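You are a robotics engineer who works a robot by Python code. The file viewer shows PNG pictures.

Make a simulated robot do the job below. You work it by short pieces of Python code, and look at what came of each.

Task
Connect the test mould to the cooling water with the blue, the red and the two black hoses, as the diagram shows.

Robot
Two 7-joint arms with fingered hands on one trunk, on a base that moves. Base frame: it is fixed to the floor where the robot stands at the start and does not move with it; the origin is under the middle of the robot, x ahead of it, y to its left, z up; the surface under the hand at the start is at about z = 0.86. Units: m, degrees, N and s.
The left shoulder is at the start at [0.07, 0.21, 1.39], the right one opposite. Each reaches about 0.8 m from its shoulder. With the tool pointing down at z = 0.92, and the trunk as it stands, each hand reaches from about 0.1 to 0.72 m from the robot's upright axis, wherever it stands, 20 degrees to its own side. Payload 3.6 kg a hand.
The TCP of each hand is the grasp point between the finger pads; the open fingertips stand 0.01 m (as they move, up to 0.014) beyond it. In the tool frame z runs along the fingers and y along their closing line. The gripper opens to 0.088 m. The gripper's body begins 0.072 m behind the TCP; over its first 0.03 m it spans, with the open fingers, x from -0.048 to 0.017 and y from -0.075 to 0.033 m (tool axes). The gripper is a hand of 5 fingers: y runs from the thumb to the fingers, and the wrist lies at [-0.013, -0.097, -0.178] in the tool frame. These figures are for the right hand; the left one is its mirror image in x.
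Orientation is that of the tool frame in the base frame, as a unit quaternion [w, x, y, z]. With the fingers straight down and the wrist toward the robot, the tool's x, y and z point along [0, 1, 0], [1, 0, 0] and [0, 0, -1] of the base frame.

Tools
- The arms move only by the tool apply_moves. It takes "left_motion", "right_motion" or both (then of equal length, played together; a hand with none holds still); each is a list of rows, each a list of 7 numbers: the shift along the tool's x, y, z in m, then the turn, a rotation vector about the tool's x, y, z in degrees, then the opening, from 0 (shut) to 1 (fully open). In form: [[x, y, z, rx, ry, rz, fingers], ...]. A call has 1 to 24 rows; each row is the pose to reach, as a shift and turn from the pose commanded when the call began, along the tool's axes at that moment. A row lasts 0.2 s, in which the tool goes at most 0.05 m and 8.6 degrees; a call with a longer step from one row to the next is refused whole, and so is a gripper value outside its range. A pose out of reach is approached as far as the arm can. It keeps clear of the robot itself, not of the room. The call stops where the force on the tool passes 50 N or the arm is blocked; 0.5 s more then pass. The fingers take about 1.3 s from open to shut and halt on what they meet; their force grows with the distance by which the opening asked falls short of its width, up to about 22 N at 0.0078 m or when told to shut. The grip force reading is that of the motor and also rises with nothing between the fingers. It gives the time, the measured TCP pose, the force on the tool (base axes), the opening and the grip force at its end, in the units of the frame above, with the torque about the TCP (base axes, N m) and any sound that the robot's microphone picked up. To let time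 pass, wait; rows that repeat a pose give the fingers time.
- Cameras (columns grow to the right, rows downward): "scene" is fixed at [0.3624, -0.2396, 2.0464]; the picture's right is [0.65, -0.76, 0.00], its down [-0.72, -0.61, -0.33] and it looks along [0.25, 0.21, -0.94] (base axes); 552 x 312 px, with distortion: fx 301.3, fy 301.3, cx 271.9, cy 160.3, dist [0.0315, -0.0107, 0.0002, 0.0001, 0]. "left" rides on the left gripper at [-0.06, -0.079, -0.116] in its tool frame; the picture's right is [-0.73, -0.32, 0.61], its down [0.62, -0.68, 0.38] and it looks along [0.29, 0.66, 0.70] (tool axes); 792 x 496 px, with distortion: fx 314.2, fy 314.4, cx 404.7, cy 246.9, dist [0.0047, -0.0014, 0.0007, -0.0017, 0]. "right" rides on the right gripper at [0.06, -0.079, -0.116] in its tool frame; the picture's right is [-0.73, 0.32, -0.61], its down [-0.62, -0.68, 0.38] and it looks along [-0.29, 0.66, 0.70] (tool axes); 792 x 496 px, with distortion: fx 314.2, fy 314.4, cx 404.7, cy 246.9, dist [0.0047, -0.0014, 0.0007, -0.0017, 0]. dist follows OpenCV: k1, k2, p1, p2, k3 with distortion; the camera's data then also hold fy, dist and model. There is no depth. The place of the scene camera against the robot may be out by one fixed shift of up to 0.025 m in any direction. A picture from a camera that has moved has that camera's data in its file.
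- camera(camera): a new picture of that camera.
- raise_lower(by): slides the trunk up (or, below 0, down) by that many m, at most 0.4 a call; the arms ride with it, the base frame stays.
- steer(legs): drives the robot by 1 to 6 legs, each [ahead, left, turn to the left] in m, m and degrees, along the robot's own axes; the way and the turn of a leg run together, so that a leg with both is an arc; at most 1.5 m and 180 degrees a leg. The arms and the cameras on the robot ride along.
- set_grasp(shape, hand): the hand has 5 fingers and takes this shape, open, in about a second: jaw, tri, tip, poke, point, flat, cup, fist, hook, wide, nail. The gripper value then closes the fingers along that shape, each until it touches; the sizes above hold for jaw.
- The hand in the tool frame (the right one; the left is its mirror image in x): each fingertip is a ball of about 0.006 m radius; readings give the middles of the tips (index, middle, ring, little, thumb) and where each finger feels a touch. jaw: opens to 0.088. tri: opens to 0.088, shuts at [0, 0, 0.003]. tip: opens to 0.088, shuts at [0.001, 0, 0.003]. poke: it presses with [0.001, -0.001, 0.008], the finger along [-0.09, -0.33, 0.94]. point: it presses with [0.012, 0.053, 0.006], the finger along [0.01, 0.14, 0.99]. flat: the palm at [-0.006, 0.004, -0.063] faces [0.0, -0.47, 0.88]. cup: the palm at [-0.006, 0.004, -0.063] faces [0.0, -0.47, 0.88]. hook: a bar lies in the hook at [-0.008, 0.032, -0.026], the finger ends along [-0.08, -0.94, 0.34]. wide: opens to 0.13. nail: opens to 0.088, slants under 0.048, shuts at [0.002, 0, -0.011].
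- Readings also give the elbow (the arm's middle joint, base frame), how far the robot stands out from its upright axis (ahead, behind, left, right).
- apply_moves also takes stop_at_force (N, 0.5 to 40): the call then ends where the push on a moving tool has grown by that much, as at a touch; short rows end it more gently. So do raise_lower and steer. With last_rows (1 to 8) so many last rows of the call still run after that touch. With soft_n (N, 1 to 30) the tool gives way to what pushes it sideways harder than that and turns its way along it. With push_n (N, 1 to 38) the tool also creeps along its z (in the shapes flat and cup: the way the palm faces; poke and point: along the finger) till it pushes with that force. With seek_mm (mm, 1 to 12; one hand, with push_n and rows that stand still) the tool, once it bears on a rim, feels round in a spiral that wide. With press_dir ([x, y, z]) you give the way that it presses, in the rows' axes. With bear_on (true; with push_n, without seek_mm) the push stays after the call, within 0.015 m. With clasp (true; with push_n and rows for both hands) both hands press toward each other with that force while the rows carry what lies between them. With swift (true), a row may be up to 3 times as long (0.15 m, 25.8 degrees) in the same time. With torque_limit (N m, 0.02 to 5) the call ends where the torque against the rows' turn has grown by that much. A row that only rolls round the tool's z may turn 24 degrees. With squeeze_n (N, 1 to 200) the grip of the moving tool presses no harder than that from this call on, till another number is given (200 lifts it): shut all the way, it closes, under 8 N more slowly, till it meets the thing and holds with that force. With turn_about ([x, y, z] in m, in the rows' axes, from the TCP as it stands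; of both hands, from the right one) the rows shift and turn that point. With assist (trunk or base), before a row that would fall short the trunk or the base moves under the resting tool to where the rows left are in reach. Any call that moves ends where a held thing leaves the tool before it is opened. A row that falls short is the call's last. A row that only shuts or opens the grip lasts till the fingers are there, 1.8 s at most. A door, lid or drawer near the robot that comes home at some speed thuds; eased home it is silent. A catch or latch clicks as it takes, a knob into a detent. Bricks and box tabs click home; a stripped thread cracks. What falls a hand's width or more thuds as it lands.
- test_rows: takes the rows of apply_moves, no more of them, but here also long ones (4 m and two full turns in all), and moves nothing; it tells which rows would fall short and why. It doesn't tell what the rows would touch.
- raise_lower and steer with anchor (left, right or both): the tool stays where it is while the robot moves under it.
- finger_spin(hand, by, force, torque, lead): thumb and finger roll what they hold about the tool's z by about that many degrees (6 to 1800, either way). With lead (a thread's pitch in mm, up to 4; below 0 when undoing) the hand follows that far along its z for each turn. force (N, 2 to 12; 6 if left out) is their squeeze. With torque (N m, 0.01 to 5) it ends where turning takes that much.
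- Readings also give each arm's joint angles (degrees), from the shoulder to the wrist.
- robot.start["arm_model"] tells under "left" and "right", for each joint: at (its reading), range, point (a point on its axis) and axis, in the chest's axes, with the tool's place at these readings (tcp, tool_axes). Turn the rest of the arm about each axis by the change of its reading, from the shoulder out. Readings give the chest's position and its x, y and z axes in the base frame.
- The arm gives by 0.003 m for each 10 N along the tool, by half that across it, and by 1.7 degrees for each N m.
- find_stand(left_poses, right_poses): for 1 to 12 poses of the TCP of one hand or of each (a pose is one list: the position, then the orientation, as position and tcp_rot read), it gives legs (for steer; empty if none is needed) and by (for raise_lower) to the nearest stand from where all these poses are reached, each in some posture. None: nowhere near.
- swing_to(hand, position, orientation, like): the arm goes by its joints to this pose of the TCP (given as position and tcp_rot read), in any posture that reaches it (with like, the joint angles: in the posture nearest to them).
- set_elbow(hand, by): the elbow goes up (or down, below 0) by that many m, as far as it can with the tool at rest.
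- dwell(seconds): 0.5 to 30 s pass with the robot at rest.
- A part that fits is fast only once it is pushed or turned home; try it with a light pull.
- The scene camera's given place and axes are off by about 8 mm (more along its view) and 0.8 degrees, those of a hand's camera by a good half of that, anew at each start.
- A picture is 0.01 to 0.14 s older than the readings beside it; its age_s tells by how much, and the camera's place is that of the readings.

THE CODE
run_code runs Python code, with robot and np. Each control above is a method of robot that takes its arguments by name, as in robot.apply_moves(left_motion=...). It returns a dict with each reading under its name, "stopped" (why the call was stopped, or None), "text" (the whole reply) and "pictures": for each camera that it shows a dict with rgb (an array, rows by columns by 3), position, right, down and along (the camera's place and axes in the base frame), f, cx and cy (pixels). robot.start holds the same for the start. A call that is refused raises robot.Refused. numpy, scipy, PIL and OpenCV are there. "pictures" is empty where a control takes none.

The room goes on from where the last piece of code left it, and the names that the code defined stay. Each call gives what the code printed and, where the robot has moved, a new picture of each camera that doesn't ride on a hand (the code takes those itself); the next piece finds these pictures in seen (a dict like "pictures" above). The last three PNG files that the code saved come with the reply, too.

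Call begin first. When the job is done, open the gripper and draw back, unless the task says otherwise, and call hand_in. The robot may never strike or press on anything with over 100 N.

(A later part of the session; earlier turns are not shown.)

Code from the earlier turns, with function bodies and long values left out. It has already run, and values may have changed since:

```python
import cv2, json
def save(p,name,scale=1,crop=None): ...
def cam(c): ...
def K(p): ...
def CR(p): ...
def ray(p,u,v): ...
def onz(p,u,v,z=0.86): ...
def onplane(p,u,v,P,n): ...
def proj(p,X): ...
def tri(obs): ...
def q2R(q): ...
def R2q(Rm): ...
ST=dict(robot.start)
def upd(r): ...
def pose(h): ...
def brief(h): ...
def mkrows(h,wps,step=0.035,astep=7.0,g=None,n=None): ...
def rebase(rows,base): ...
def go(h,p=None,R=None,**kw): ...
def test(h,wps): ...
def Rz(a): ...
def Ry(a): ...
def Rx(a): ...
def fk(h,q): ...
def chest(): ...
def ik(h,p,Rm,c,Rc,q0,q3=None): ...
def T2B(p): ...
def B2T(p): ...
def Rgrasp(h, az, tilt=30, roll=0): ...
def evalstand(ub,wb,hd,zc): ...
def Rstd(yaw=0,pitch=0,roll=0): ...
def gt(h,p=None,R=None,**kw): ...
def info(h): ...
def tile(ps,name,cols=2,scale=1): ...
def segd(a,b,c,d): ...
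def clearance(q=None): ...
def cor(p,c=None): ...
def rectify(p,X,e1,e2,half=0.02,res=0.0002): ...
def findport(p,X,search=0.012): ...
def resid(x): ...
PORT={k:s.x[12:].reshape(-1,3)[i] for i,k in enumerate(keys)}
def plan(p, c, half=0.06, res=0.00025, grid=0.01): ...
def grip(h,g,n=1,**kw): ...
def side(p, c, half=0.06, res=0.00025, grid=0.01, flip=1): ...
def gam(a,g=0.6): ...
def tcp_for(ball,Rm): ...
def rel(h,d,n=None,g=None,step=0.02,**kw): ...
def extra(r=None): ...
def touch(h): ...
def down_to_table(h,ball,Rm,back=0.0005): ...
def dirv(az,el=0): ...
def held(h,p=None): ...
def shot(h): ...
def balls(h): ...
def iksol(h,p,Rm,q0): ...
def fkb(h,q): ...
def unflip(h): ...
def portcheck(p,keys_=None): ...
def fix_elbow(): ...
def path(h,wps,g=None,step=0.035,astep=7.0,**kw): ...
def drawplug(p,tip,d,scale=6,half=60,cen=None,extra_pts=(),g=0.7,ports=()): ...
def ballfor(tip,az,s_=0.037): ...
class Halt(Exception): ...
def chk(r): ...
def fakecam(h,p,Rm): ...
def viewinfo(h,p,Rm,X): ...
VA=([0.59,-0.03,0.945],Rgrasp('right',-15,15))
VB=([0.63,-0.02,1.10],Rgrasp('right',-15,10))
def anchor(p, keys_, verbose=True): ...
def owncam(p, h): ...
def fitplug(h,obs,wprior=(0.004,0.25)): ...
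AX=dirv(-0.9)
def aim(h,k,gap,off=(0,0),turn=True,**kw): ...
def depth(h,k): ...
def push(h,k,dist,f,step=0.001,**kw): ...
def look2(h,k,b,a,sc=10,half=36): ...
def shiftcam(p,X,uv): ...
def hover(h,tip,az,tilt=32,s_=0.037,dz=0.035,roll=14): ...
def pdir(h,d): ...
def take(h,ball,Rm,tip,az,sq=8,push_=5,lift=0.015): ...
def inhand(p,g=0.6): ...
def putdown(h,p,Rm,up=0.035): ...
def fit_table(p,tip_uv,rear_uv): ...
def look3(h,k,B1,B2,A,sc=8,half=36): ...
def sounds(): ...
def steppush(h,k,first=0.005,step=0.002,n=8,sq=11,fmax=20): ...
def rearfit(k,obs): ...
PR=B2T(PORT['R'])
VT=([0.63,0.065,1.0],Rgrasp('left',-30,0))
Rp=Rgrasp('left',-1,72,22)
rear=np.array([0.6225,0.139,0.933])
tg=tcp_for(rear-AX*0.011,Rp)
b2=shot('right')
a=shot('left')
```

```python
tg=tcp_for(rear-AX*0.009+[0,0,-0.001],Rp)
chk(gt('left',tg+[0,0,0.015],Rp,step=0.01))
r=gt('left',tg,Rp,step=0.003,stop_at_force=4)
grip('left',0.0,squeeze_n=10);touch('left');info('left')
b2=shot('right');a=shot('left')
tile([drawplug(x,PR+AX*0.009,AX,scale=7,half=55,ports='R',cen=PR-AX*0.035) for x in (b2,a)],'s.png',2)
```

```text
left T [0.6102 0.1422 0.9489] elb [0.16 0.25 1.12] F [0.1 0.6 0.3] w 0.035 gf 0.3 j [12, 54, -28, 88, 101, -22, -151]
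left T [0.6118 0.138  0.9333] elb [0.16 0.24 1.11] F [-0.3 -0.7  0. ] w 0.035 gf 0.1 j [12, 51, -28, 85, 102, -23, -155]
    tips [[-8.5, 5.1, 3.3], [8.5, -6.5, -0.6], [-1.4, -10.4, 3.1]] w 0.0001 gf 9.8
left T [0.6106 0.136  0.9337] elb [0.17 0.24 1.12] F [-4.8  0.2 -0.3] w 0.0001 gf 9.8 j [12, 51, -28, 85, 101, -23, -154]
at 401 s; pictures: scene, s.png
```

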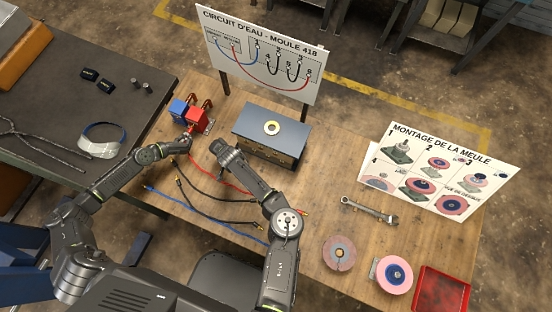

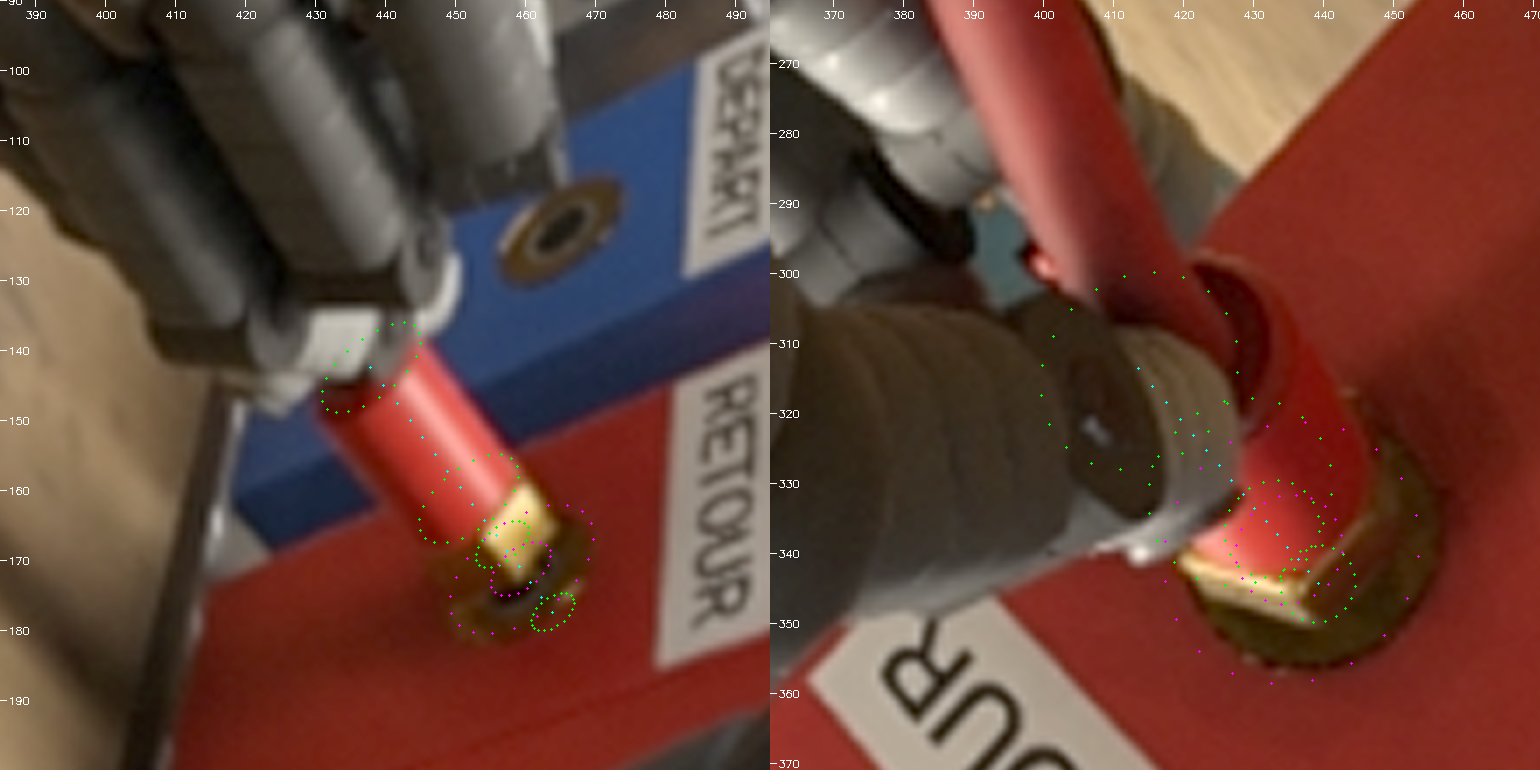

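```python
def shove(h,fmax=35,step=0.0015,n=12,sq=18):
    for i in range(n):
        r=rel(h,AX*step,n=1,squeeze_n=sq)
        print(B2T(pose(h)[0]),'F',B2T(ST[h+'_force']).round(1),'gf',ST[h+'_grip_force'],'T',B2T(ST[h+'_ft_torque']).round(2),[np.round(np.array(ST[h+'_fingertips'][i])*1000).astype(int).tolist() for i in (0,1,4)],sounds())
        if r['stopped'] or sounds() or -B2T(ST[h+'_force'])[0]>fmax: break
    return r
shove('left');extra()
b2=shot('right');a=shot('left')
tile([drawplug(x,PR+AX*0.009,AX,scale=7,half=55,ports='R',cen=PR-AX*0.035) for x in (b2,a)],'s.png',2)
```

```text
[0.6106 0.1363 0.9339] F [-7.   0.2  0.9] gf 18.1 T [0.   0.05 0.06] [[-8, 4, 4], [8, -9, -1], [-1, -10, 3]] []
[0.6109 0.1363 0.9339] F [-9.6  0.5 -0.1] gf 17.8 T [-0.03  0.04  0.05] [[-8, 4, 4], [8, -9, -2], [-1, -10, 3]] []
[0.6112 0.1371 0.9335] F [-12.2  -0.6   0. ] gf 18.2 T [-0.01  0.03  0.09] [[-8, 4, 4], [8, -9, -2], [-1, -10, 3]] []
[0.6115 0.1368 0.9334] F [-12.6   0.1  -0.2] gf 18.2 T [0.01 0.08 0.07] [[-8, 4, 4], [8, -9, -2], [-1, -10, 3]] []
[0.614  0.1378 0.9339] F [-12.9   1.4   0.2] gf 17.9 T [0.04 0.01 0.07] [[-8, 4, 4], [8, -9, -2], [-1, -10, 3]] []
[0.6152 0.1373 0.9326] F [-9.7  2.1  0.3] gf 17.8 T [-0.01  0.03  0.  ] [[-8, 4, 4], [8, -9, -2], [-1, -10, 3]] []
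[0.6188 0.1391 0.9318] F [-8.1  3.8 -0.2] gf 8.5 T [-0.    0.02  0.07] [[-9, 3, 4], [8, -9, -2], [0, -12, 4]] []
[0.622  0.1389 0.9314] F [-6.8  5.8 -0.2] gf 17.0 T [-0.04  0.04  0.02] [[-9, 7, 5], [9, -11, -2], [-1, -9, 3]] []
[0.6216 0.1394 0.931 ] F [-6.7  5.8  0. ] gf 17.9 T [0.01 0.01 0.03] [[-10, 6, 6], [9, -12, -3], [-2, -9, 3]] []
[0.6231 0.1395 0.9316] F [-8.3  5.8 -0.4] gf 18.0 T [ 0.01 -0.    0.03] [[-10, 6, 6], [9, -12, -3], [-2, -9, 3]] []
[0.6234 0.1395 0.9315] F [-9.5  6.8  0. ] gf 18.3 T [-0.02  0.05  0.05] [[-10, 6, 6], [9, -14, -3], [-2, -9, 3]] []
[0.6236 0.1394 0.9315] F [-12.    6.2  -0.9] gf 17.8 T [-0.02 -0.   -0.01] [[-10, 6, 6], [10, -12, -4], [-2, -9, 3]] []
  > left_touch: [[-0.0064, 0.0052, 0.0018], [0.0067, 0.0013, -0.003], -, -, [0.0005, -0.0046, 0.0018]]
at 408 s; pictures: scene, s.png
```

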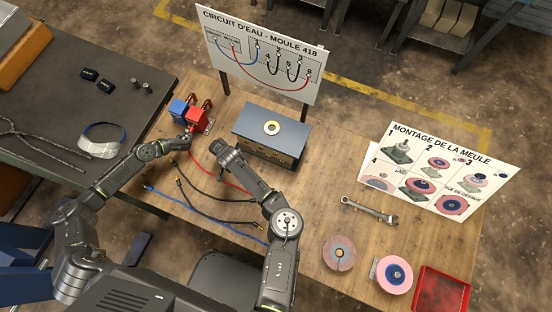

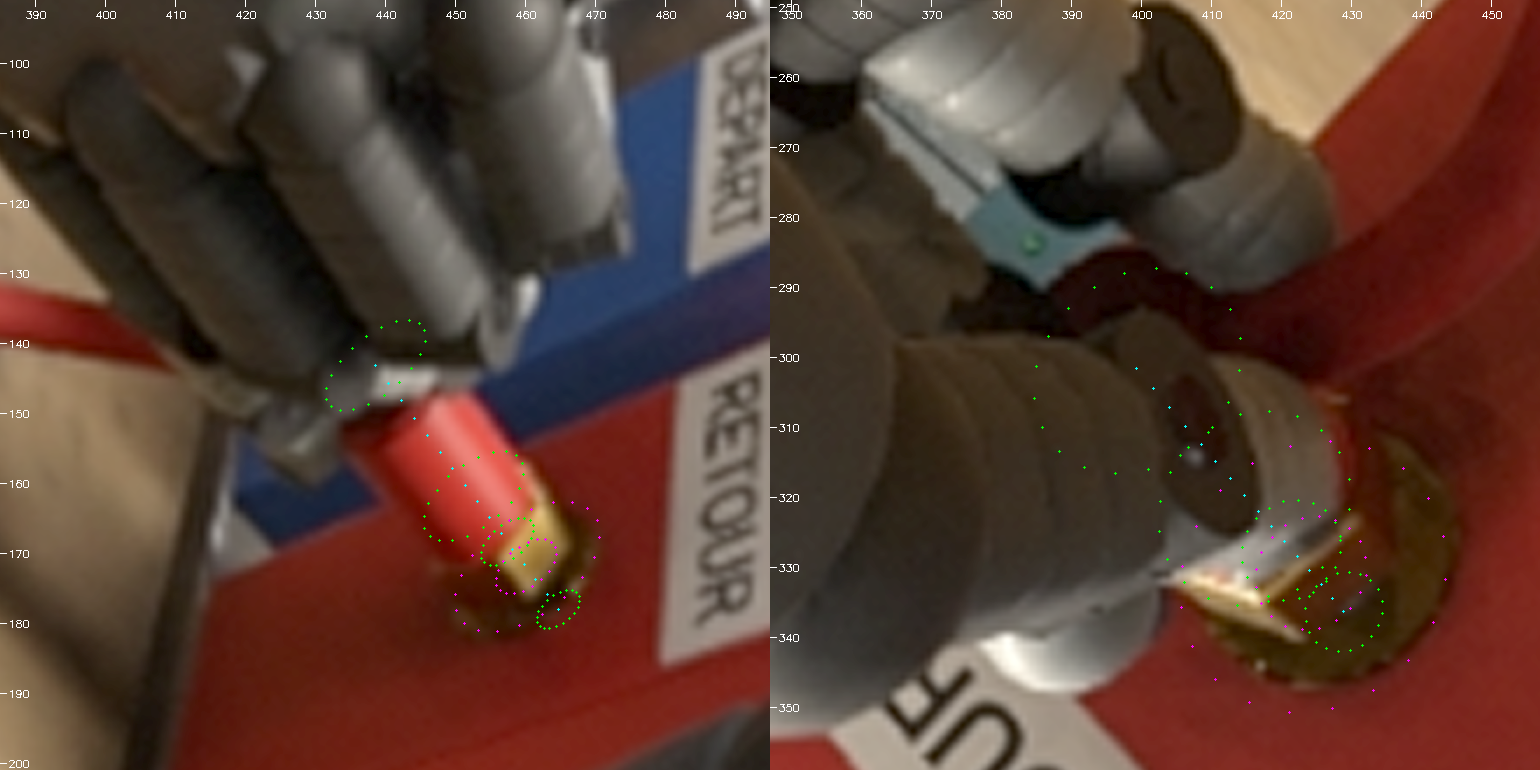

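```python
shove('left',fmax=26,n=6);extra()
b2=shot('right');a=shot('left')
tile([drawplug(x,PR+AX*0.014,AX,scale=7,half=55,ports='R',cen=PR-AX*0.035) for x in (b2,a)],'s.png',2)
```

```text
[0.6245 0.1395 0.9319] F [-13.3   6.5  -0.2] gf 18.0 T [0.   0.   0.03] [[-10, 6, 6], [9, -14, -4], [-2, -9, 3]] []
[0.6249 0.1393 0.9331] F [-14.3   5.5   0.4] gf 17.6 T [-0.02 -0.02  0.06] [[-10, 6, 6], [10, -14, -6], [-2, -9, 3]] []
[0.6258 0.1415 0.9319] F [-16.9   6.5   0.6] gf 17.9 T [-0.02  0.01  0.01] [[-10, 6, 5], [10, -15, -5], [-2, -9, 3]] []
[0.6274 0.1389 0.9335] F [-18.8   6.7  -0.7] gf 18.0 T [0.   0.   0.03] [[-10, 6, 5], [10, -16, -6], [-2, -9, 3]] []
[0.6273 0.1384 0.9339] F [-20.9   7.9  -0.9] gf 17.1 T [-0.01  0.01  0.05] [[-10, 6, 5], [10, -16, -6], [-2, -9, 3]] []
[0.6286 0.1395 0.9339] F [-22.1   7.    0.2] gf 18.0 T [-0.02 -0.    0.04] [[-10, 6, 5], [10, -18, -7], [-2, -9, 3]] []
  > left_touch: [[-0.0073, 0.007, -0.0021], [0.0064, -0.0006, -0.0063], -, -, [-0.0015, -0.0047, 0.0034]]
at 412 s; pictures: scene, s.png
```

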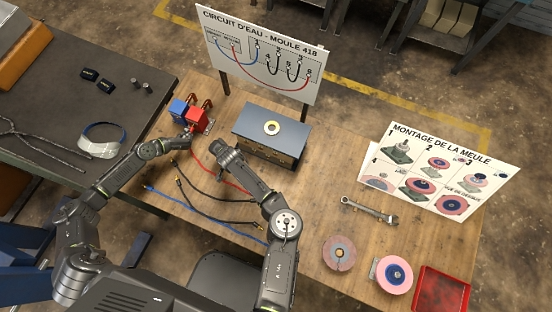

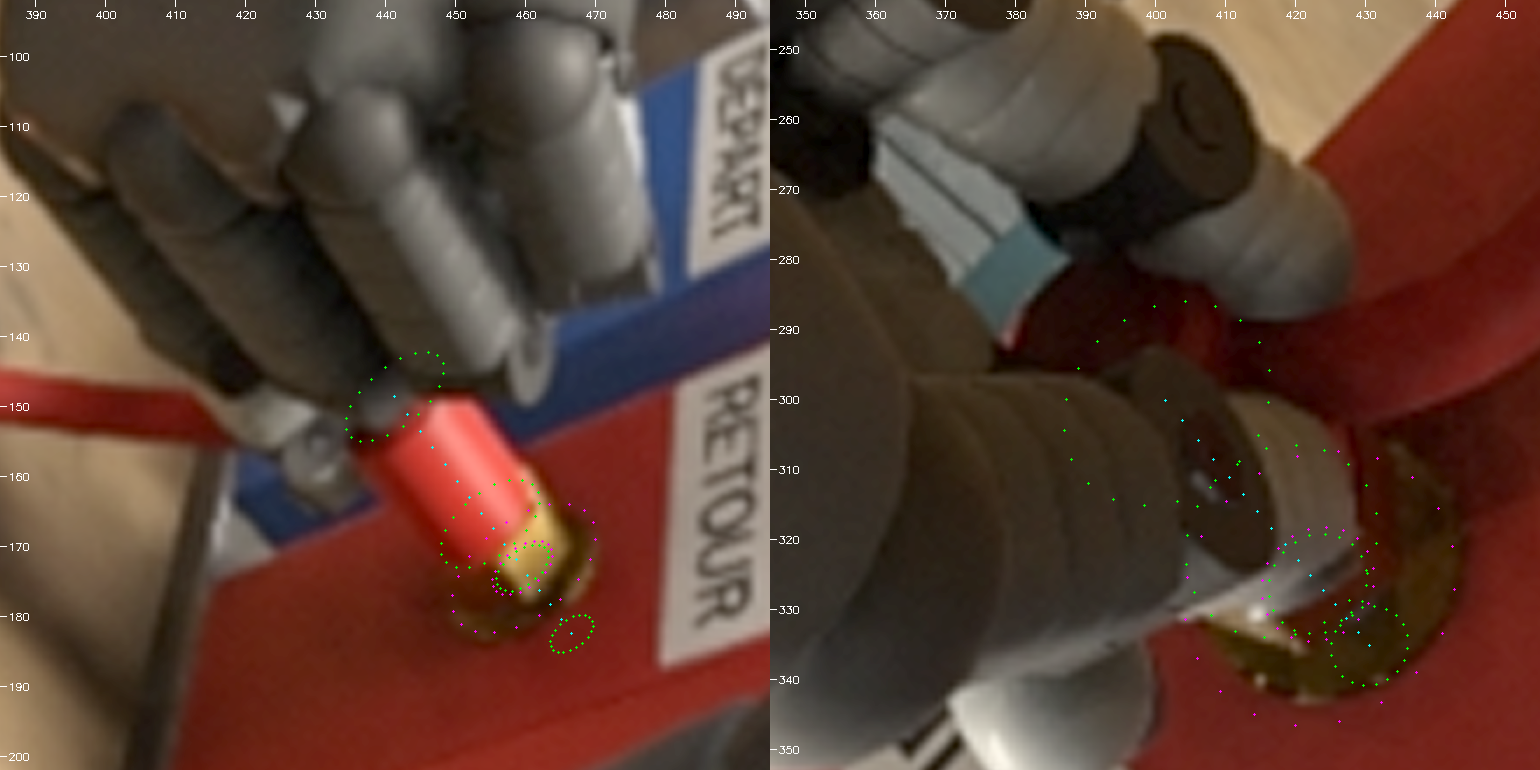

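```python
rel('left',-AX*0.010,n=3,squeeze_n=5);info('left')
grip('left',0.35);rel('left',[-0.008,0,0.0]);rel('left',[-0.005,0,0.05])
b2=shot('right');a=shot('left')
gt('right',[0.58,-0.04,1.08],VB[1]);gt('right',[0.64,-0.02,1.08],Rgrasp('right',5,0));b1=shot('right')
tile([drawplug(x,PR+AX*0.014,AX,scale=8,half=36,ports='R',cen=PR-AX*0.015) for x in (b2,a,b1)],'s.png',3)
save(gam(plan(b1,PR-AX*0.015,0.035,0.0001,0.005)),'l.png')
```

```text
left T [0.6271 0.1388 0.9317] elb [0.18 0.24 1.11] F [-5.3  6.2  0.3] w 0.0001 gf 5.6 j [16, 49, -28, 81, 100, -25, -154]
right T [ 0.5784 -0.0392  1.0823] elb [ 0.4  -0.39  1.26] F [ 0.2  0.1 -0.5] w 0.0275 gf 0.0 j [81, 3, -86, 73, 74, -53, -7]
  > right hand out of reach, approached as far as the arm can: row 4 (row 4: the arm is stretched; short by 0.017 m and 6.0 degrees)
off by 0.0147
right T [ 0.6259 -0.0241  1.0797] elb [ 0.38 -0.27  1.28] F [0.  0.  0.5] w 0.0275 gf 0.1 j [83, -21, -74, 15, 101, -66, -62]
at 421 s; pictures: scene, s.png, l.png
```

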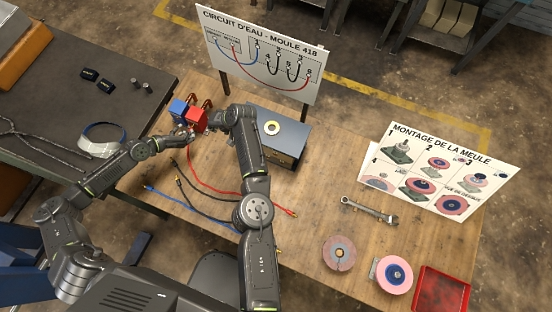

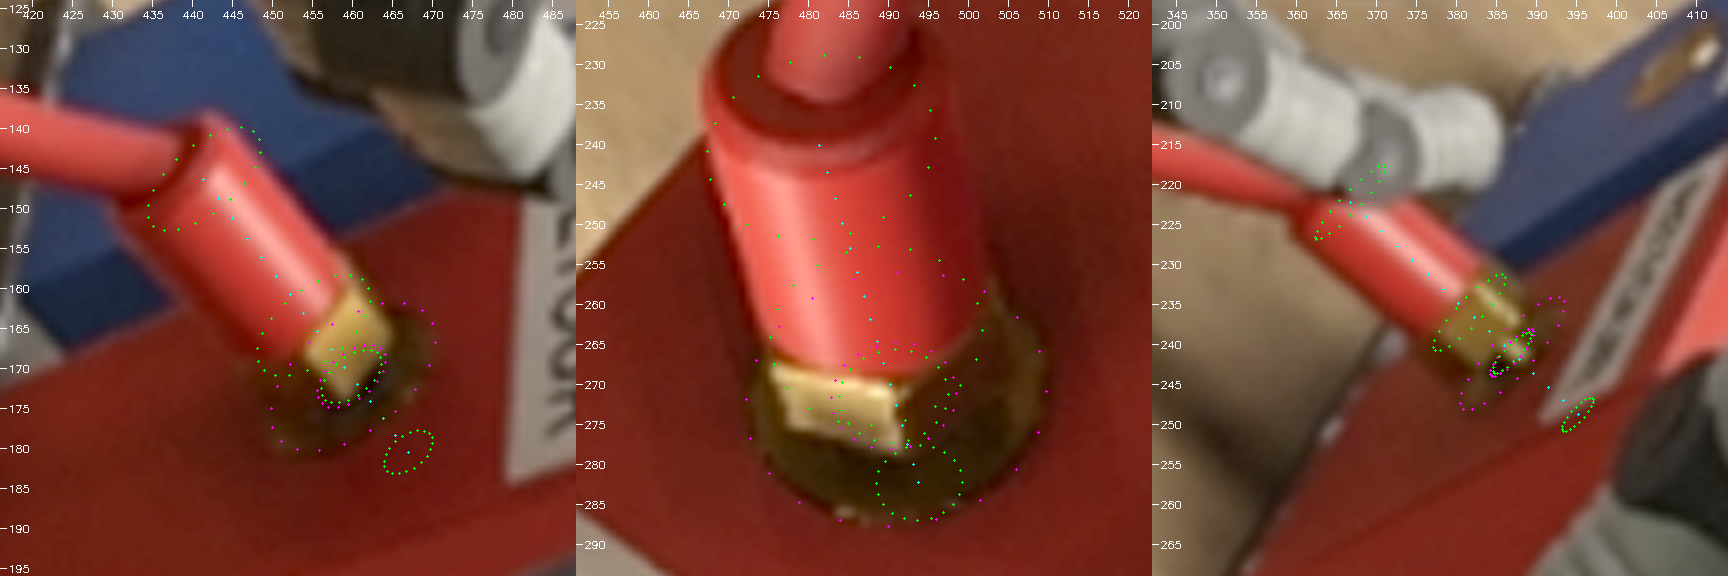

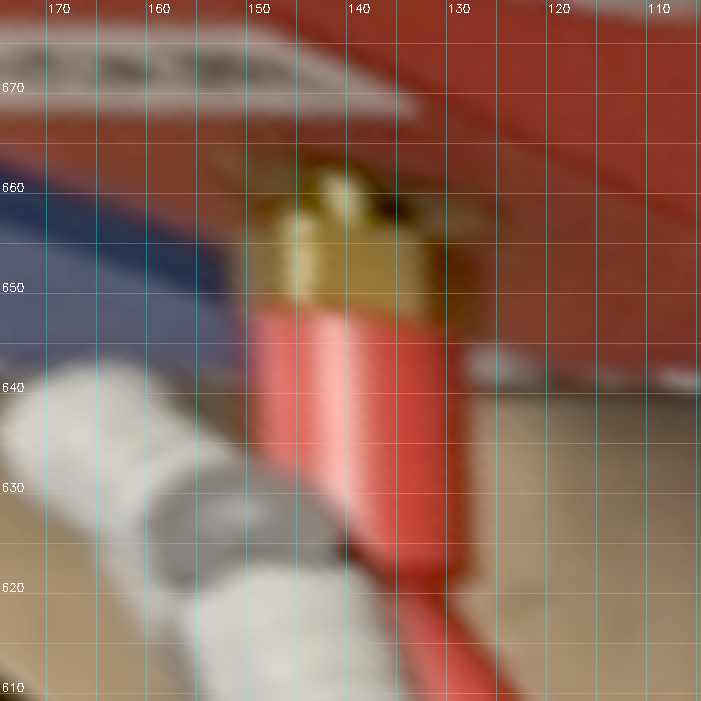

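```python
gt('right',[0.58,-0.04,1.06],VA[1]);gt('right',[0.59,-0.03,0.95],VA[1])
grip('left',0.4)
tg=tcp_for(PR-AX*0.027,Rp)
chk(gt('left',tg+[0,0,0.02],Rp,step=0.01))
r=gt('left',tg,Rp,step=0.003,stop_at_force=4)
grip('left',0.0,squeeze_n=8);touch('left');info('left')
def mforce(h,sec=0.5):
    upd(robot.dwell(seconds=sec));return B2T(ST[h+'_force'])
def centre(h,n=3,gain=0.00035):
    for i in range(n):
        F=mforce(h);lat=F-AX*(F@AX)
        print('   F',F.round(1))
        if np.linalg.norm(lat)<0.8: break
        rel(h,np.clip(lat*gain,-0.002,0.002),n=1)
centre('left')
grip('left',0.0,squeeze_n=200);touch('left');centre('left')
b2=shot('right');a=shot('left')
def lookin(h,k,b,a,dep=0.014):
    P=B2T(PORT[k]);tile([drawplug(x,P+AX*dep,AX,scale=7,half=55,ports=k,cen=P-AX*0.025) for x in (b,a)],'s.png',2)
lookin('left','R',b2,a)
```

```text
right T [ 0.58   -0.0412  1.0589] elb [ 0.41 -0.4   1.28] F [ 0.5  0.  -0.2] w 0.0275 gf 0.0 j [85, 4, -98, 76, 71, -44, 2]
right T [ 0.5878 -0.0291  0.9505] elb [ 0.39 -0.36  1.21] F [-0.5 -0.5  0. ] w 0.0275 gf 0.0 j [71, -3, -97, 60, 66, -36, -8]
left T [0.6296 0.1393 0.9529] elb [0.18 0.24 1.12] F [0.2 0.3 0.1] w 0.0341 gf 0.1 j [16, 51, -28, 84, 98, -26, -150]
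left T [0.6295 0.1394 0.9352] elb [0.18 0.24 1.11] F [ 0.5 -0.3 -0.4] w 0.0341 gf 0.1 j [16, 48, -27, 80, 100, -26, -155]
    left_touch: [[-0.0072, 0.0104, 0.0028], [0.0051, 0.0035, 0.0088], -, -, [-0.0027, -0.0051, 0.0029]]
    tips [[-7.1, 13.2, 4.3], [8.5, 5.7, 3.1], [0.3, -8.8, 2.0]] w 0.0084 gf 6.0
left T [0.6292 0.1394 0.9355] elb [0.18 0.24 1.11] F [-1.1 -0.5  1.4] w 0.0084 gf 6.0 j [16, 48, -27, 80, 100, -26, -155]
   F [ 0.5 -1.   0.5]
   F [ 0.3 -0.3  0.2]
    left_touch: [[-0.0062, 0.0111, 0.003], -, -, -, [0.0004, -0.0014, 0.0009]]
    tips [[-6.6, 13.9, 3.3], [10.2, -0.2, -1.1], [3.2, -4.8, 1.1]] w 0.0077 gf 22.3
   F [-1.2 -0.1  2.8]
   F [-1.8 -5.1 -2.5]
STOPPED stopped in row 1 (left hand): the held thing left the tool; the commanded pose is now the measured one
   F [ 1.  -3.9 -1.4]
at 438 s; pictures: scene, s.png
```

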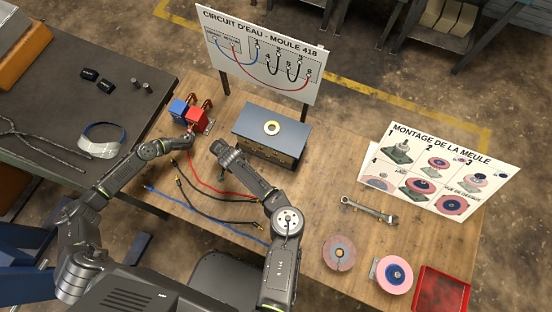

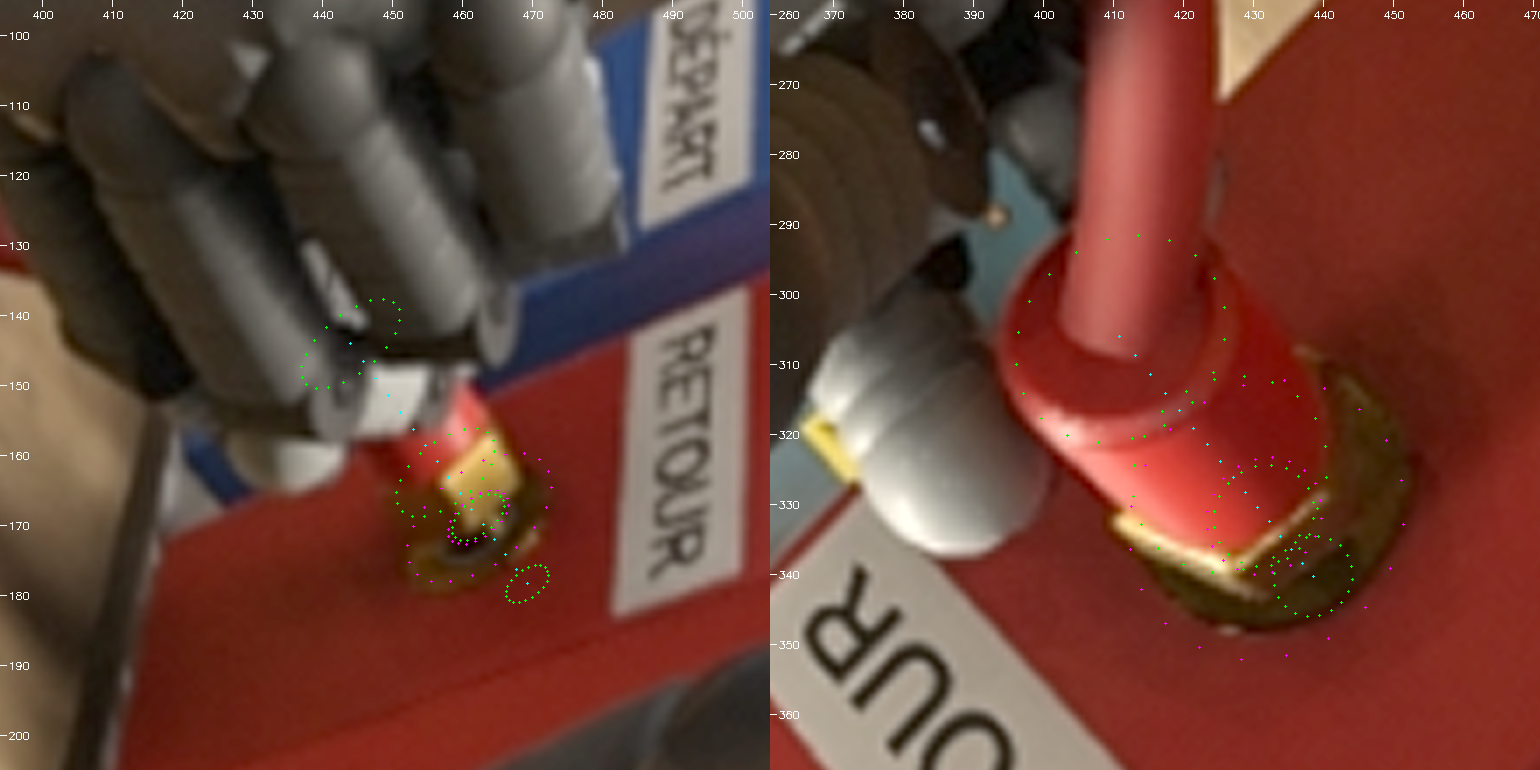

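```python
grip('left',0.4,squeeze_n=8)
rel('left',[-0.005,0,0.025])
b0=shot('right')
Rg=Rgrasp('left',-1,35,0)
tg=tcp_for(PR-AX*0.027+[0,0,-0.001],Rg)
chk(gt('left',tg+[0,0,0.025],Rg));print(clearance())
a0=shot('left')
tile([drawplug(x,PR+AX*0.009,AX,scale=7,half=55,ports='R',cen=PR-AX*0.025) for x in (b0,a0)],'l.png',2)
r=gt('left',tg,Rg,step=0.003,stop_at_force=4)
grip('left',0.0,squeeze_n=9);touch('left');centre('left',2)
ims=[]
def crop(p,c,half=30,sc=6): 
    x,y=proj(cor(p),T2B(c))[0] if len(c)==3 else c
    x,y=int(round(x)),int(round(y));return gam(cv2.resize(p['rgb'][y-half:y+half,x-half:x+half],None,fx=sc,fy=sc,interpolation=cv2.INTER_CUBIC),0.7)
cc=(450,158)
ims.append(crop(shot('right'),cc))
for i in range(4):
    r=rel('left',-AX*0.0012,n=1);print(B2T(pose('left')[0]),B2T(ST['left_force']).round(1),sounds());ims.append(crop(shot('right'),cc))
    if B2T(ST['left_force'])[0]>5.5 or r['stopped']: break
tile(ims,'s.png',5)
```

```text
left T [0.6319 0.1413 0.9615] elb [0.25 0.23 1.15] F [ 1.3 -0.2 -0.4] w 0.0365 gf 0.0 j [37, 49, -36, 68, 100, -58, -113]
0.12517014887483932
left T [0.6296 0.1387 0.9345] elb [0.25 0.22 1.14] F [-0.8  1.3  0.6] w 0.0365 gf 0.0 j [36, 46, -35, 64, 100, -57, -117]
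    left_touch: [[-0.0069, 0.0052, 0.0027], [0.0059, 0.0037, 0.0052], -, -, [-0.0013, -0.0097, 0.0039]]
    tips [[-7.6, 8.8, 2.8], [6.7, 8.2, 2.5], [0.2, -15.3, 1.9]] w 0.0126 gf 8.5
   F [-0.5 -0.8  0.1]
   F [-1.9 -0.2  0. ]
[0.6294 0.1384 0.9349] [ 0.1 -0.3  1.4] []
[0.6293 0.137  0.9356] [ 2.4 -0.1  1.2] []
[0.629  0.1373 0.9355] [ 3.1 -1.1  1.2] []
[0.6273 0.1385 0.9341] [ 4.5 -0.5  1.1] []
at 453 s; pictures: scene, l.png, s.png
```

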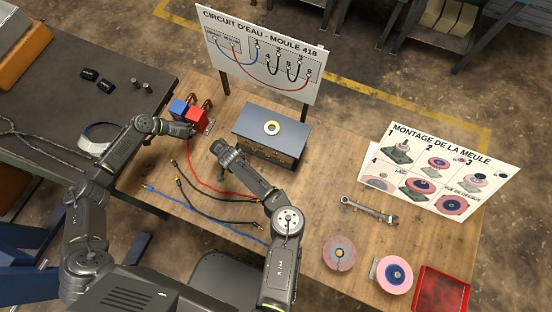

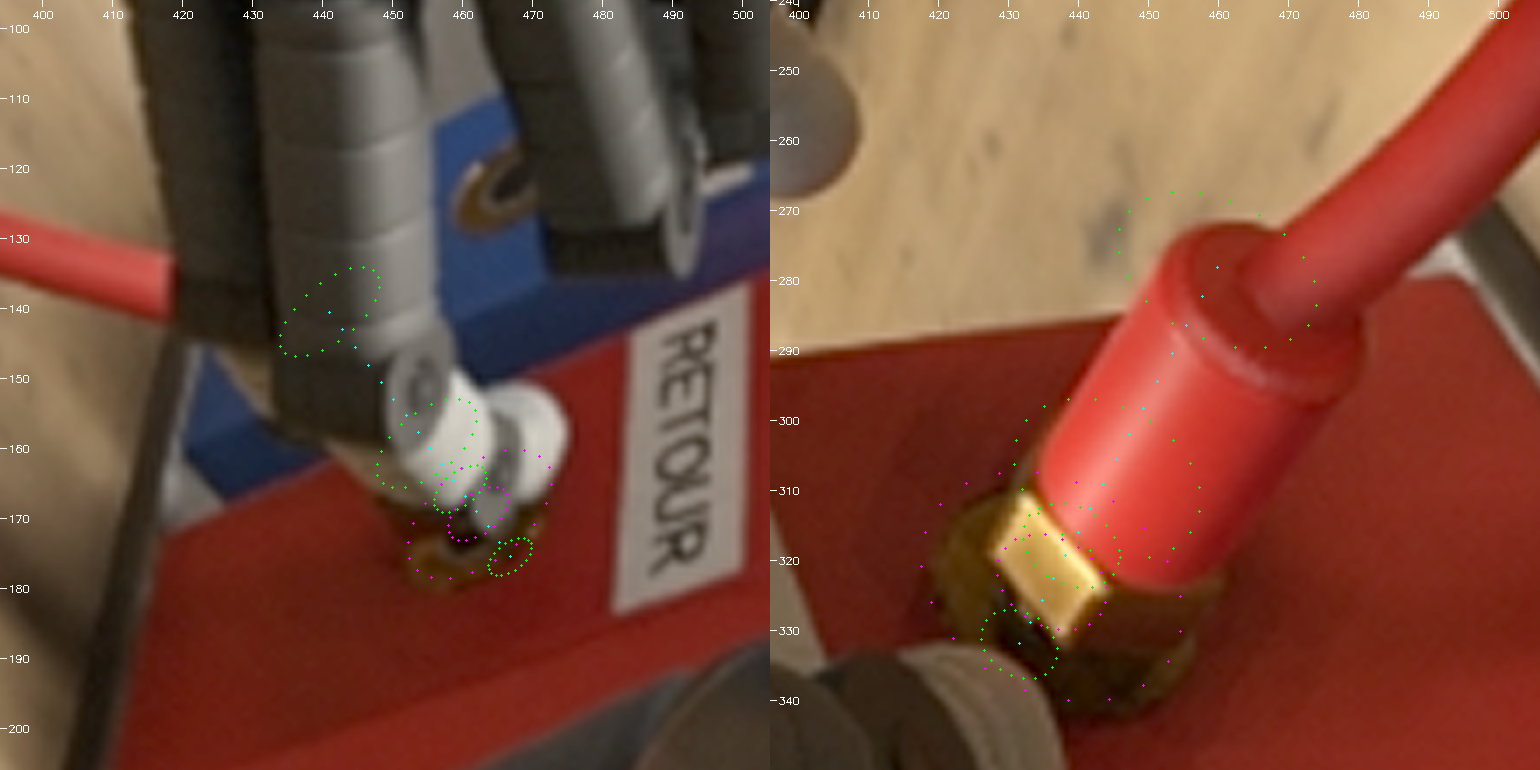

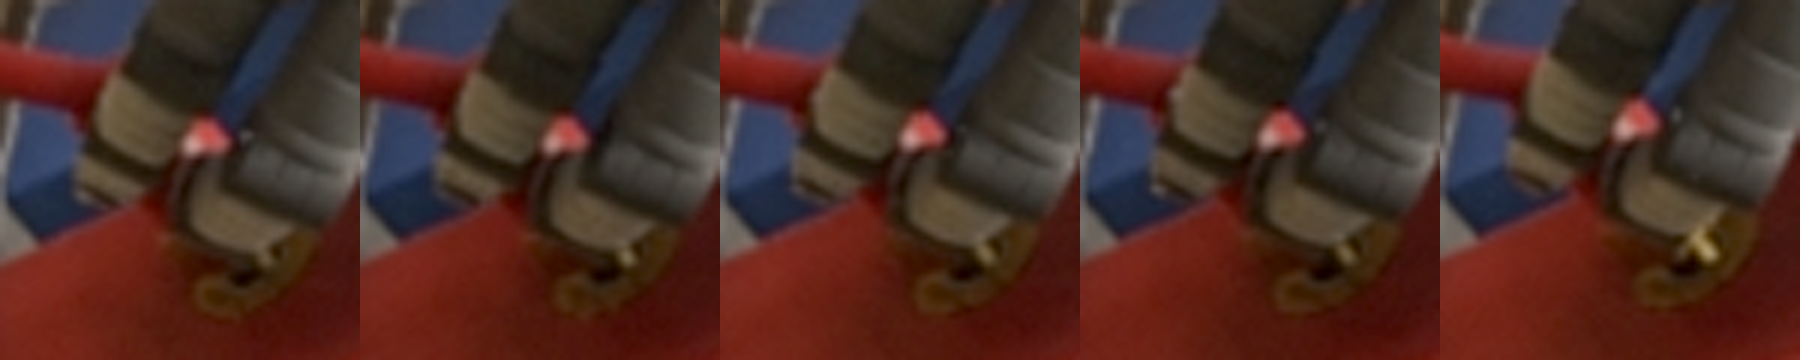

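```python
ims=[ims[0],ims[-1]]
print(mforce('left',1.0).round(1));ims.append(crop(shot('right'),cc))
for i in range(2):
    r=rel('left',-AX*0.0012,n=1);print(B2T(pose('left')[0]),B2T(ST['left_force']).round(1),sounds());ims.append(crop(shot('right'),cc))
    if B2T(ST['left_force'])[0]>8 or r['stopped']: break
tile(ims,'s.png',5);touch('left')
```

```text
[ 5.7 -0.4  0.4]
[0.6256 0.1386 0.934 ] [ 6.4 -1.3  1.2] []
[0.6254 0.1386 0.9341] [ 6.4 -1.3  1.6] []
    left_touch: [[-0.0074, 0.005, 0.005], [0.0047, 0.0054, 0.0075], -, -, [-0.0007, -0.0097, 0.0032]]
    tips [[-6.5, 8.6, 4.5], [8.2, 7.1, 2.6], [0.4, -13.1, 2.5]] w 0.0091 gf 9.0
at 455 s; pictures: scene, s.png
```

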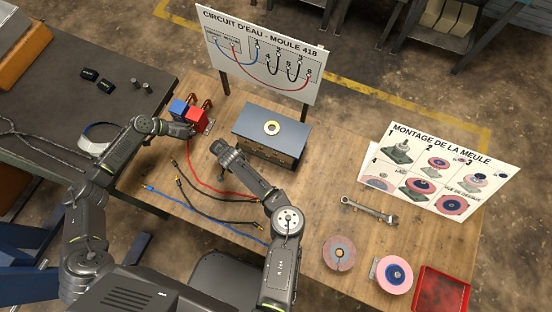

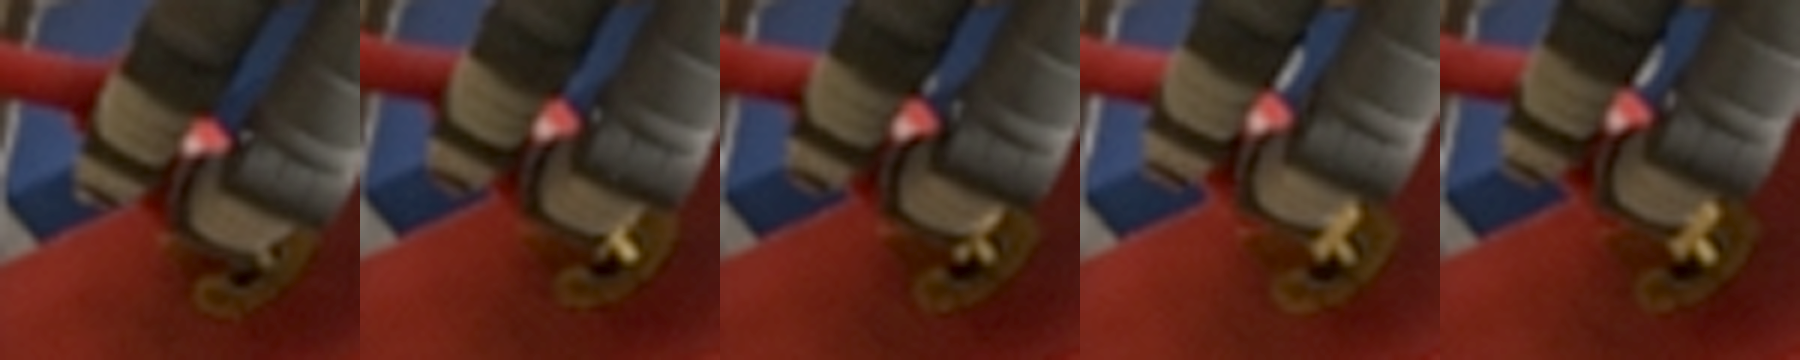

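```python
grip('left',0.4);print(B2T(ST['left_force']).round(1))
chk(gt('left',tg+[0,0,0.025],Rg))
a1=shot('left');rel('left',[-0.01,0,0.015]);b1=shot('right')
tile([drawplug(x,PR+AX*0.009,AX,scale=8,half=36,ports='R',cen=PR-AX*0.02) for x in (a0,a1,b1)],'s.png',3)
```

```text
[0.  0.4 0.1]
left T [0.6291 0.1386 0.9606] elb [0.25 0.23 1.15] F [-0.   0.3 -0.8] w 0.0357 gf 0.0 j [37, 48, -35, 69, 99, -58, -113]
at 459 s; pictures: scene, s.png
```

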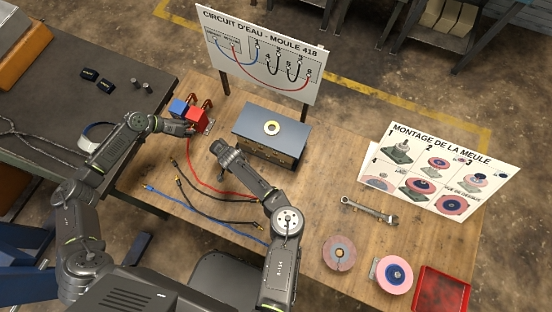

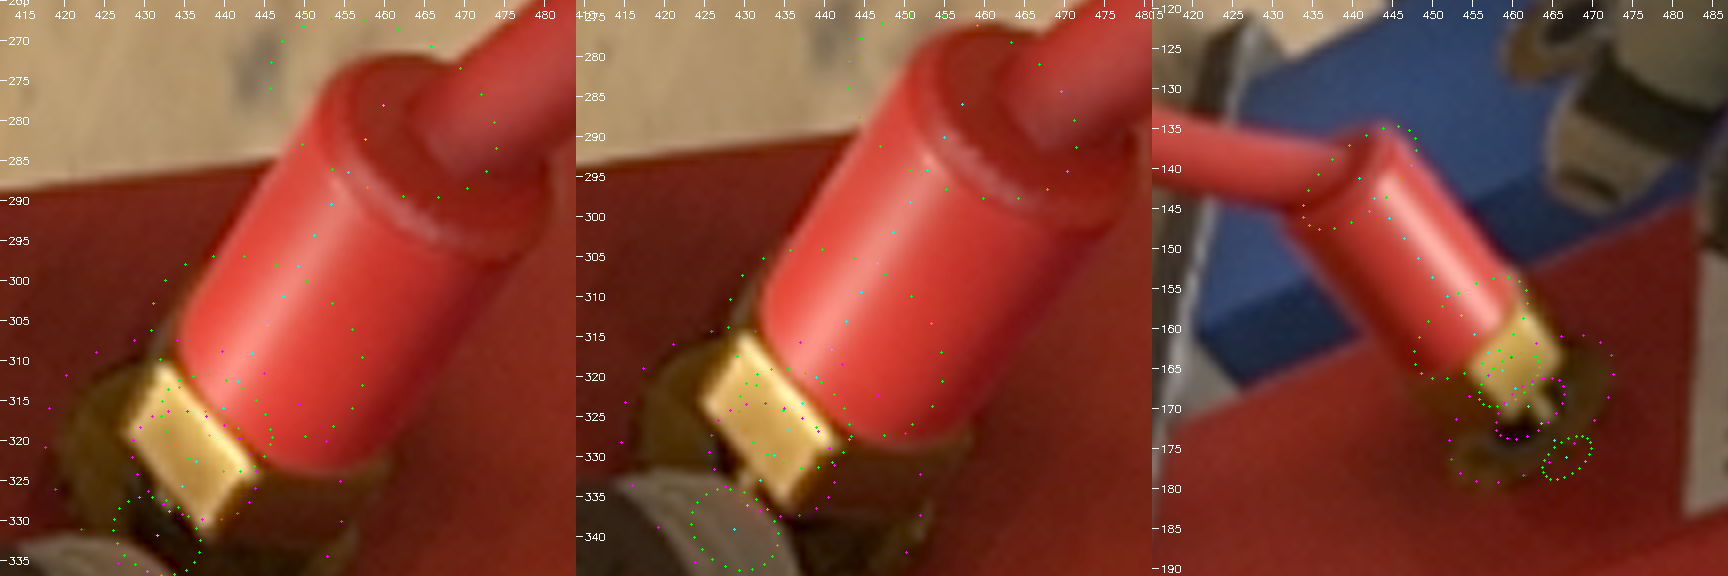

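```python
rel('left',[-0.015,0,0.005])
upd(robot.set_grasp(shape='tip',hand='left'));grip('left',0.05,squeeze_n=12)
print(ST['left_fingertips'],ST['left_grip_width'])
Rp=Rgrasp('left',-1,68,10)
rear=PR-AX*0.039+[0,0,-0.001]
tg=tcp_for(rear-AX*0.011,Rp)
chk(gt('left',tg+[0,0,0.03],Rp));print(clearance())
r=gt('left',tg+[0,0,0.002],Rp,step=0.003,stop_at_force=4);touch('left');balls('left')
b2=shot('right');a=shot('left');lookin('left','R',b2,a,0.008)
```

```text
[[-0.0006, 0.0062, 0.0032], [0.008, -0.003, -0.04], [0.0208, -0.0061, -0.0472], [0.0296, -0.0071, -0.052], [-0.0005, -0.0089, 0.0023]] 0.0063
left T [0.6068 0.1385 0.9617] elb [0.16 0.24 1.11] F [-0.2 -0.2 -0.5] w 0.0047 gf 0.1 j [9, 50, -18, 86, 107, -32, -149]
0.1225113772057179
left T [0.6055 0.1408 0.9331] elb [0.16 0.23 1.1 ] F [ 0.3 -0.8 -0.5] w 0.0047 gf 0.0 j [9, 46, -17, 82, 108, -33, -155]
    tips [[-1.2, 8.4, 2.9], [6.9, -2.7, -38.3], [-0.5, -8.9, 3.2]] w 0.0047 gf 0.0
balls [[0.6076, 0.1329, 0.9295], [0.5726, 0.1404, 0.954], [0.6084, 0.1498, 0.933]]
at 470 s; pictures: scene, s.png
```

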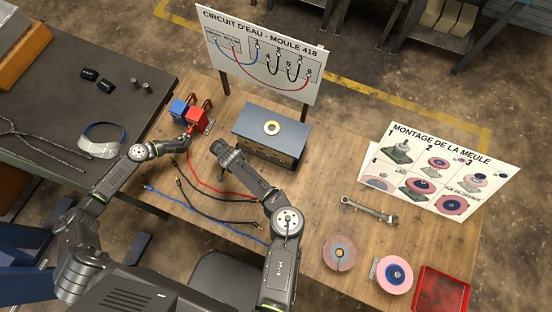

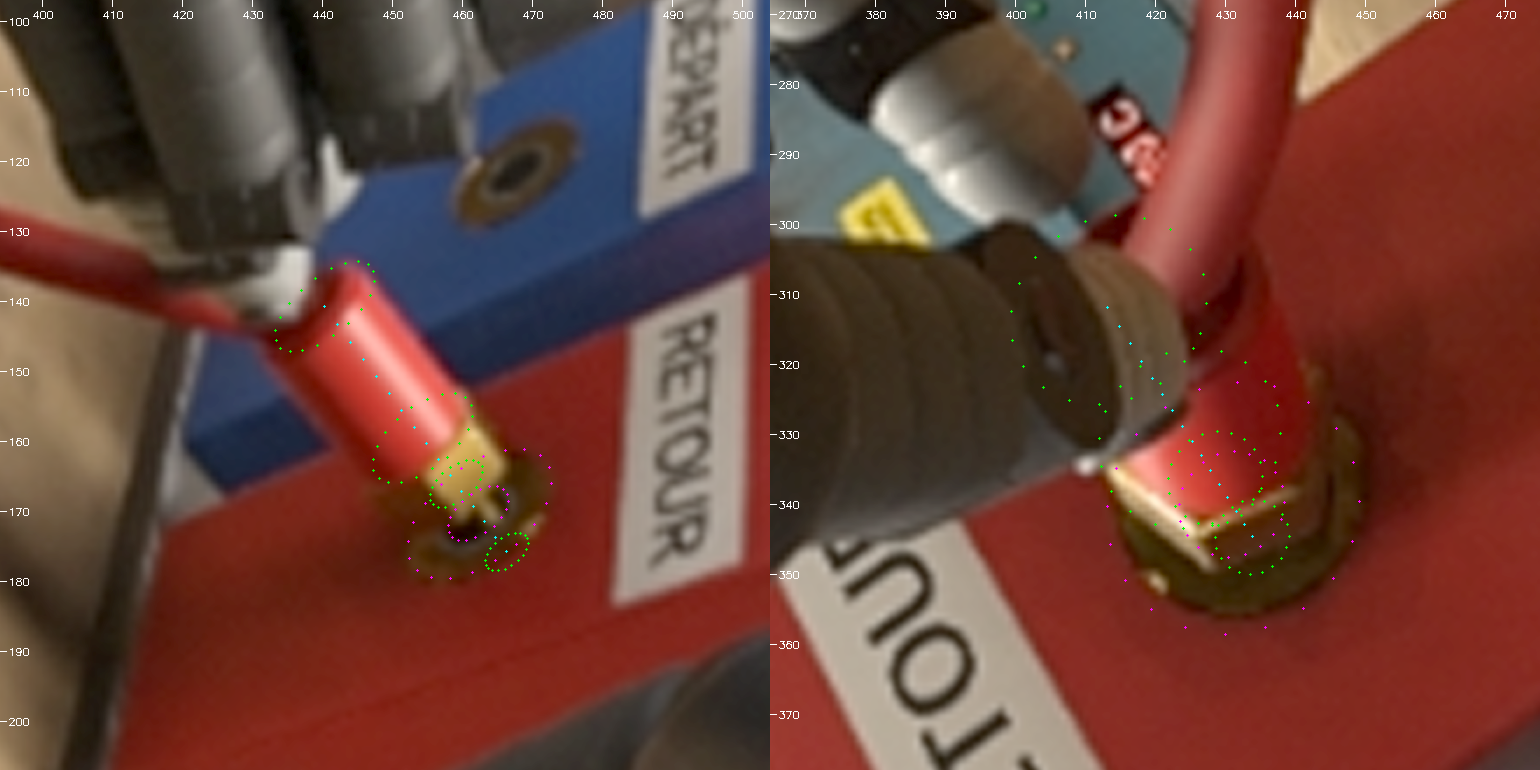

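```python
rel('left',[0,-0.002,-0.001],n=1)
grip('left',0.0,squeeze_n=8);touch('left');balls('left')
ims=[]
def shove(h,fmax=35,step=0.002,n=16,sq=8,obs=None,cc=None):
    for i in range(n):
        r=rel(h,AX*step,n=1,squeeze_n=sq)
        print(i,B2T(pose(h)[0]),'F',B2T(ST[h+'_force']).round(1),'gf',ST[h+'_grip_force'],[np.round(np.array(ST[h+'_fingertips'][i])*1000).astype(int).tolist() for i in (0,4)],sounds())
        snd=sounds();F=B2T(ST[h+'_force'])
        if obs: ims.append(crop(shot(obs),cc,25,6))
        if r['stopped'] or snd or -F[0]>fmax or np.hypot(F[1],F[2])>9: break
    return r
shove('left',obs='right',cc=(450,155));extra()
tile(ims,'s.png',6)
```

```text
tips [[-4.5, 3.7, 3.7], [7.0, -3.1, -46.6], [0.4, -3.2, 2.0]] w 0.0001 gf 8.0
balls [[0.6086, 0.1353, 0.9282], [0.5663, 0.1375, 0.9584], [0.6089, 0.1412, 0.9345]]
0 [0.6079 0.1392 0.9334] F [-0.2  0.9  0.6] gf 8.7 [[-2, 2, 4], [3, -3, 2]] []
1 [0.609  0.1405 0.9331] F [-0.2 -0.1 -0.3] gf 8.2 [[-2, 1, 3], [3, -6, 3]] []
2 [0.6116 0.1387 0.934 ] F [ 0.1  0.4 -0.1] gf 8.2 [[-3, -1, 3], [4, -3, 3]] []
3 [0.6115 0.1397 0.9333] F [-3.3 -0.1 -0.1] gf 8.2 [[-3, -1, 3], [5, 0, 2]] []
4 [0.6118 0.1401 0.9335] F [-6.  -0.8  1. ] gf 8.1 [[-3, -1, 3], [5, 0, 2]] []
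5 [0.6146 0.1394 0.9346] F [-12.   -0.9   0.7] gf 8.2 [[-2, -2, 2], [5, 0, 2]] []
6 [0.6147 0.1392 0.9344] F [-13.5  -1.1   1. ] gf 7.9 [[-2, -4, 2], [5, 0, 2]] []
7 [0.6137 0.1368 0.9355] F [-15.8  -1.3   1.9] gf 8.0 [[-3, -2, 0], [5, 0, 2]] []
8 [0.6156 0.1369 0.9358] F [-18.5  -2.4   3.4] gf 7.8 [[-2, -4, 0], [5, 0, 2]] []
9 [0.6167 0.1366 0.9359] F [-21.3  -3.3   2.8] gf 7.4 [[-3, -5, 0], [5, 0, 2]] []
10 [0.617  0.1363 0.9358] F [-24.8  -5.3   3.2] gf 8.3 [[-4, -6, 0], [6, 0, 2]] []
11 [0.6179 0.1347 0.9353] F [-27.5  -6.5   2.9] gf 7.9 [[-3, -7, 1], [6, 0, 2]] []
12 [0.6327 0.1424 0.9361] F [-5.7  4.9  7.5] gf 7.5 [[-4, -10, -2], [7, 1, 3]] []
13 [0.6327 0.1406 0.9358] F [-2.9  5.7  5. ] gf 8.7 [[-4, -8, -1], [6, -2, 2]] []
14 [0.6346 0.1413 0.9362] F [-4.8  5.7  6. ] gf 6.0 [[-4, -10, -2], [7, -2, 2]] []
15 [0.635  0.1402 0.9359] F [-10.2   4.7   5.4] gf 5.9 [[-4, -12, -3], [7, -1, 2]] []
  > left_touch: [[-0.0048, -0.0031, -0.0114], -, -, -, [0.0016, -0.0016, -0.0023]]
at 487 s; pictures: scene, s.png
```

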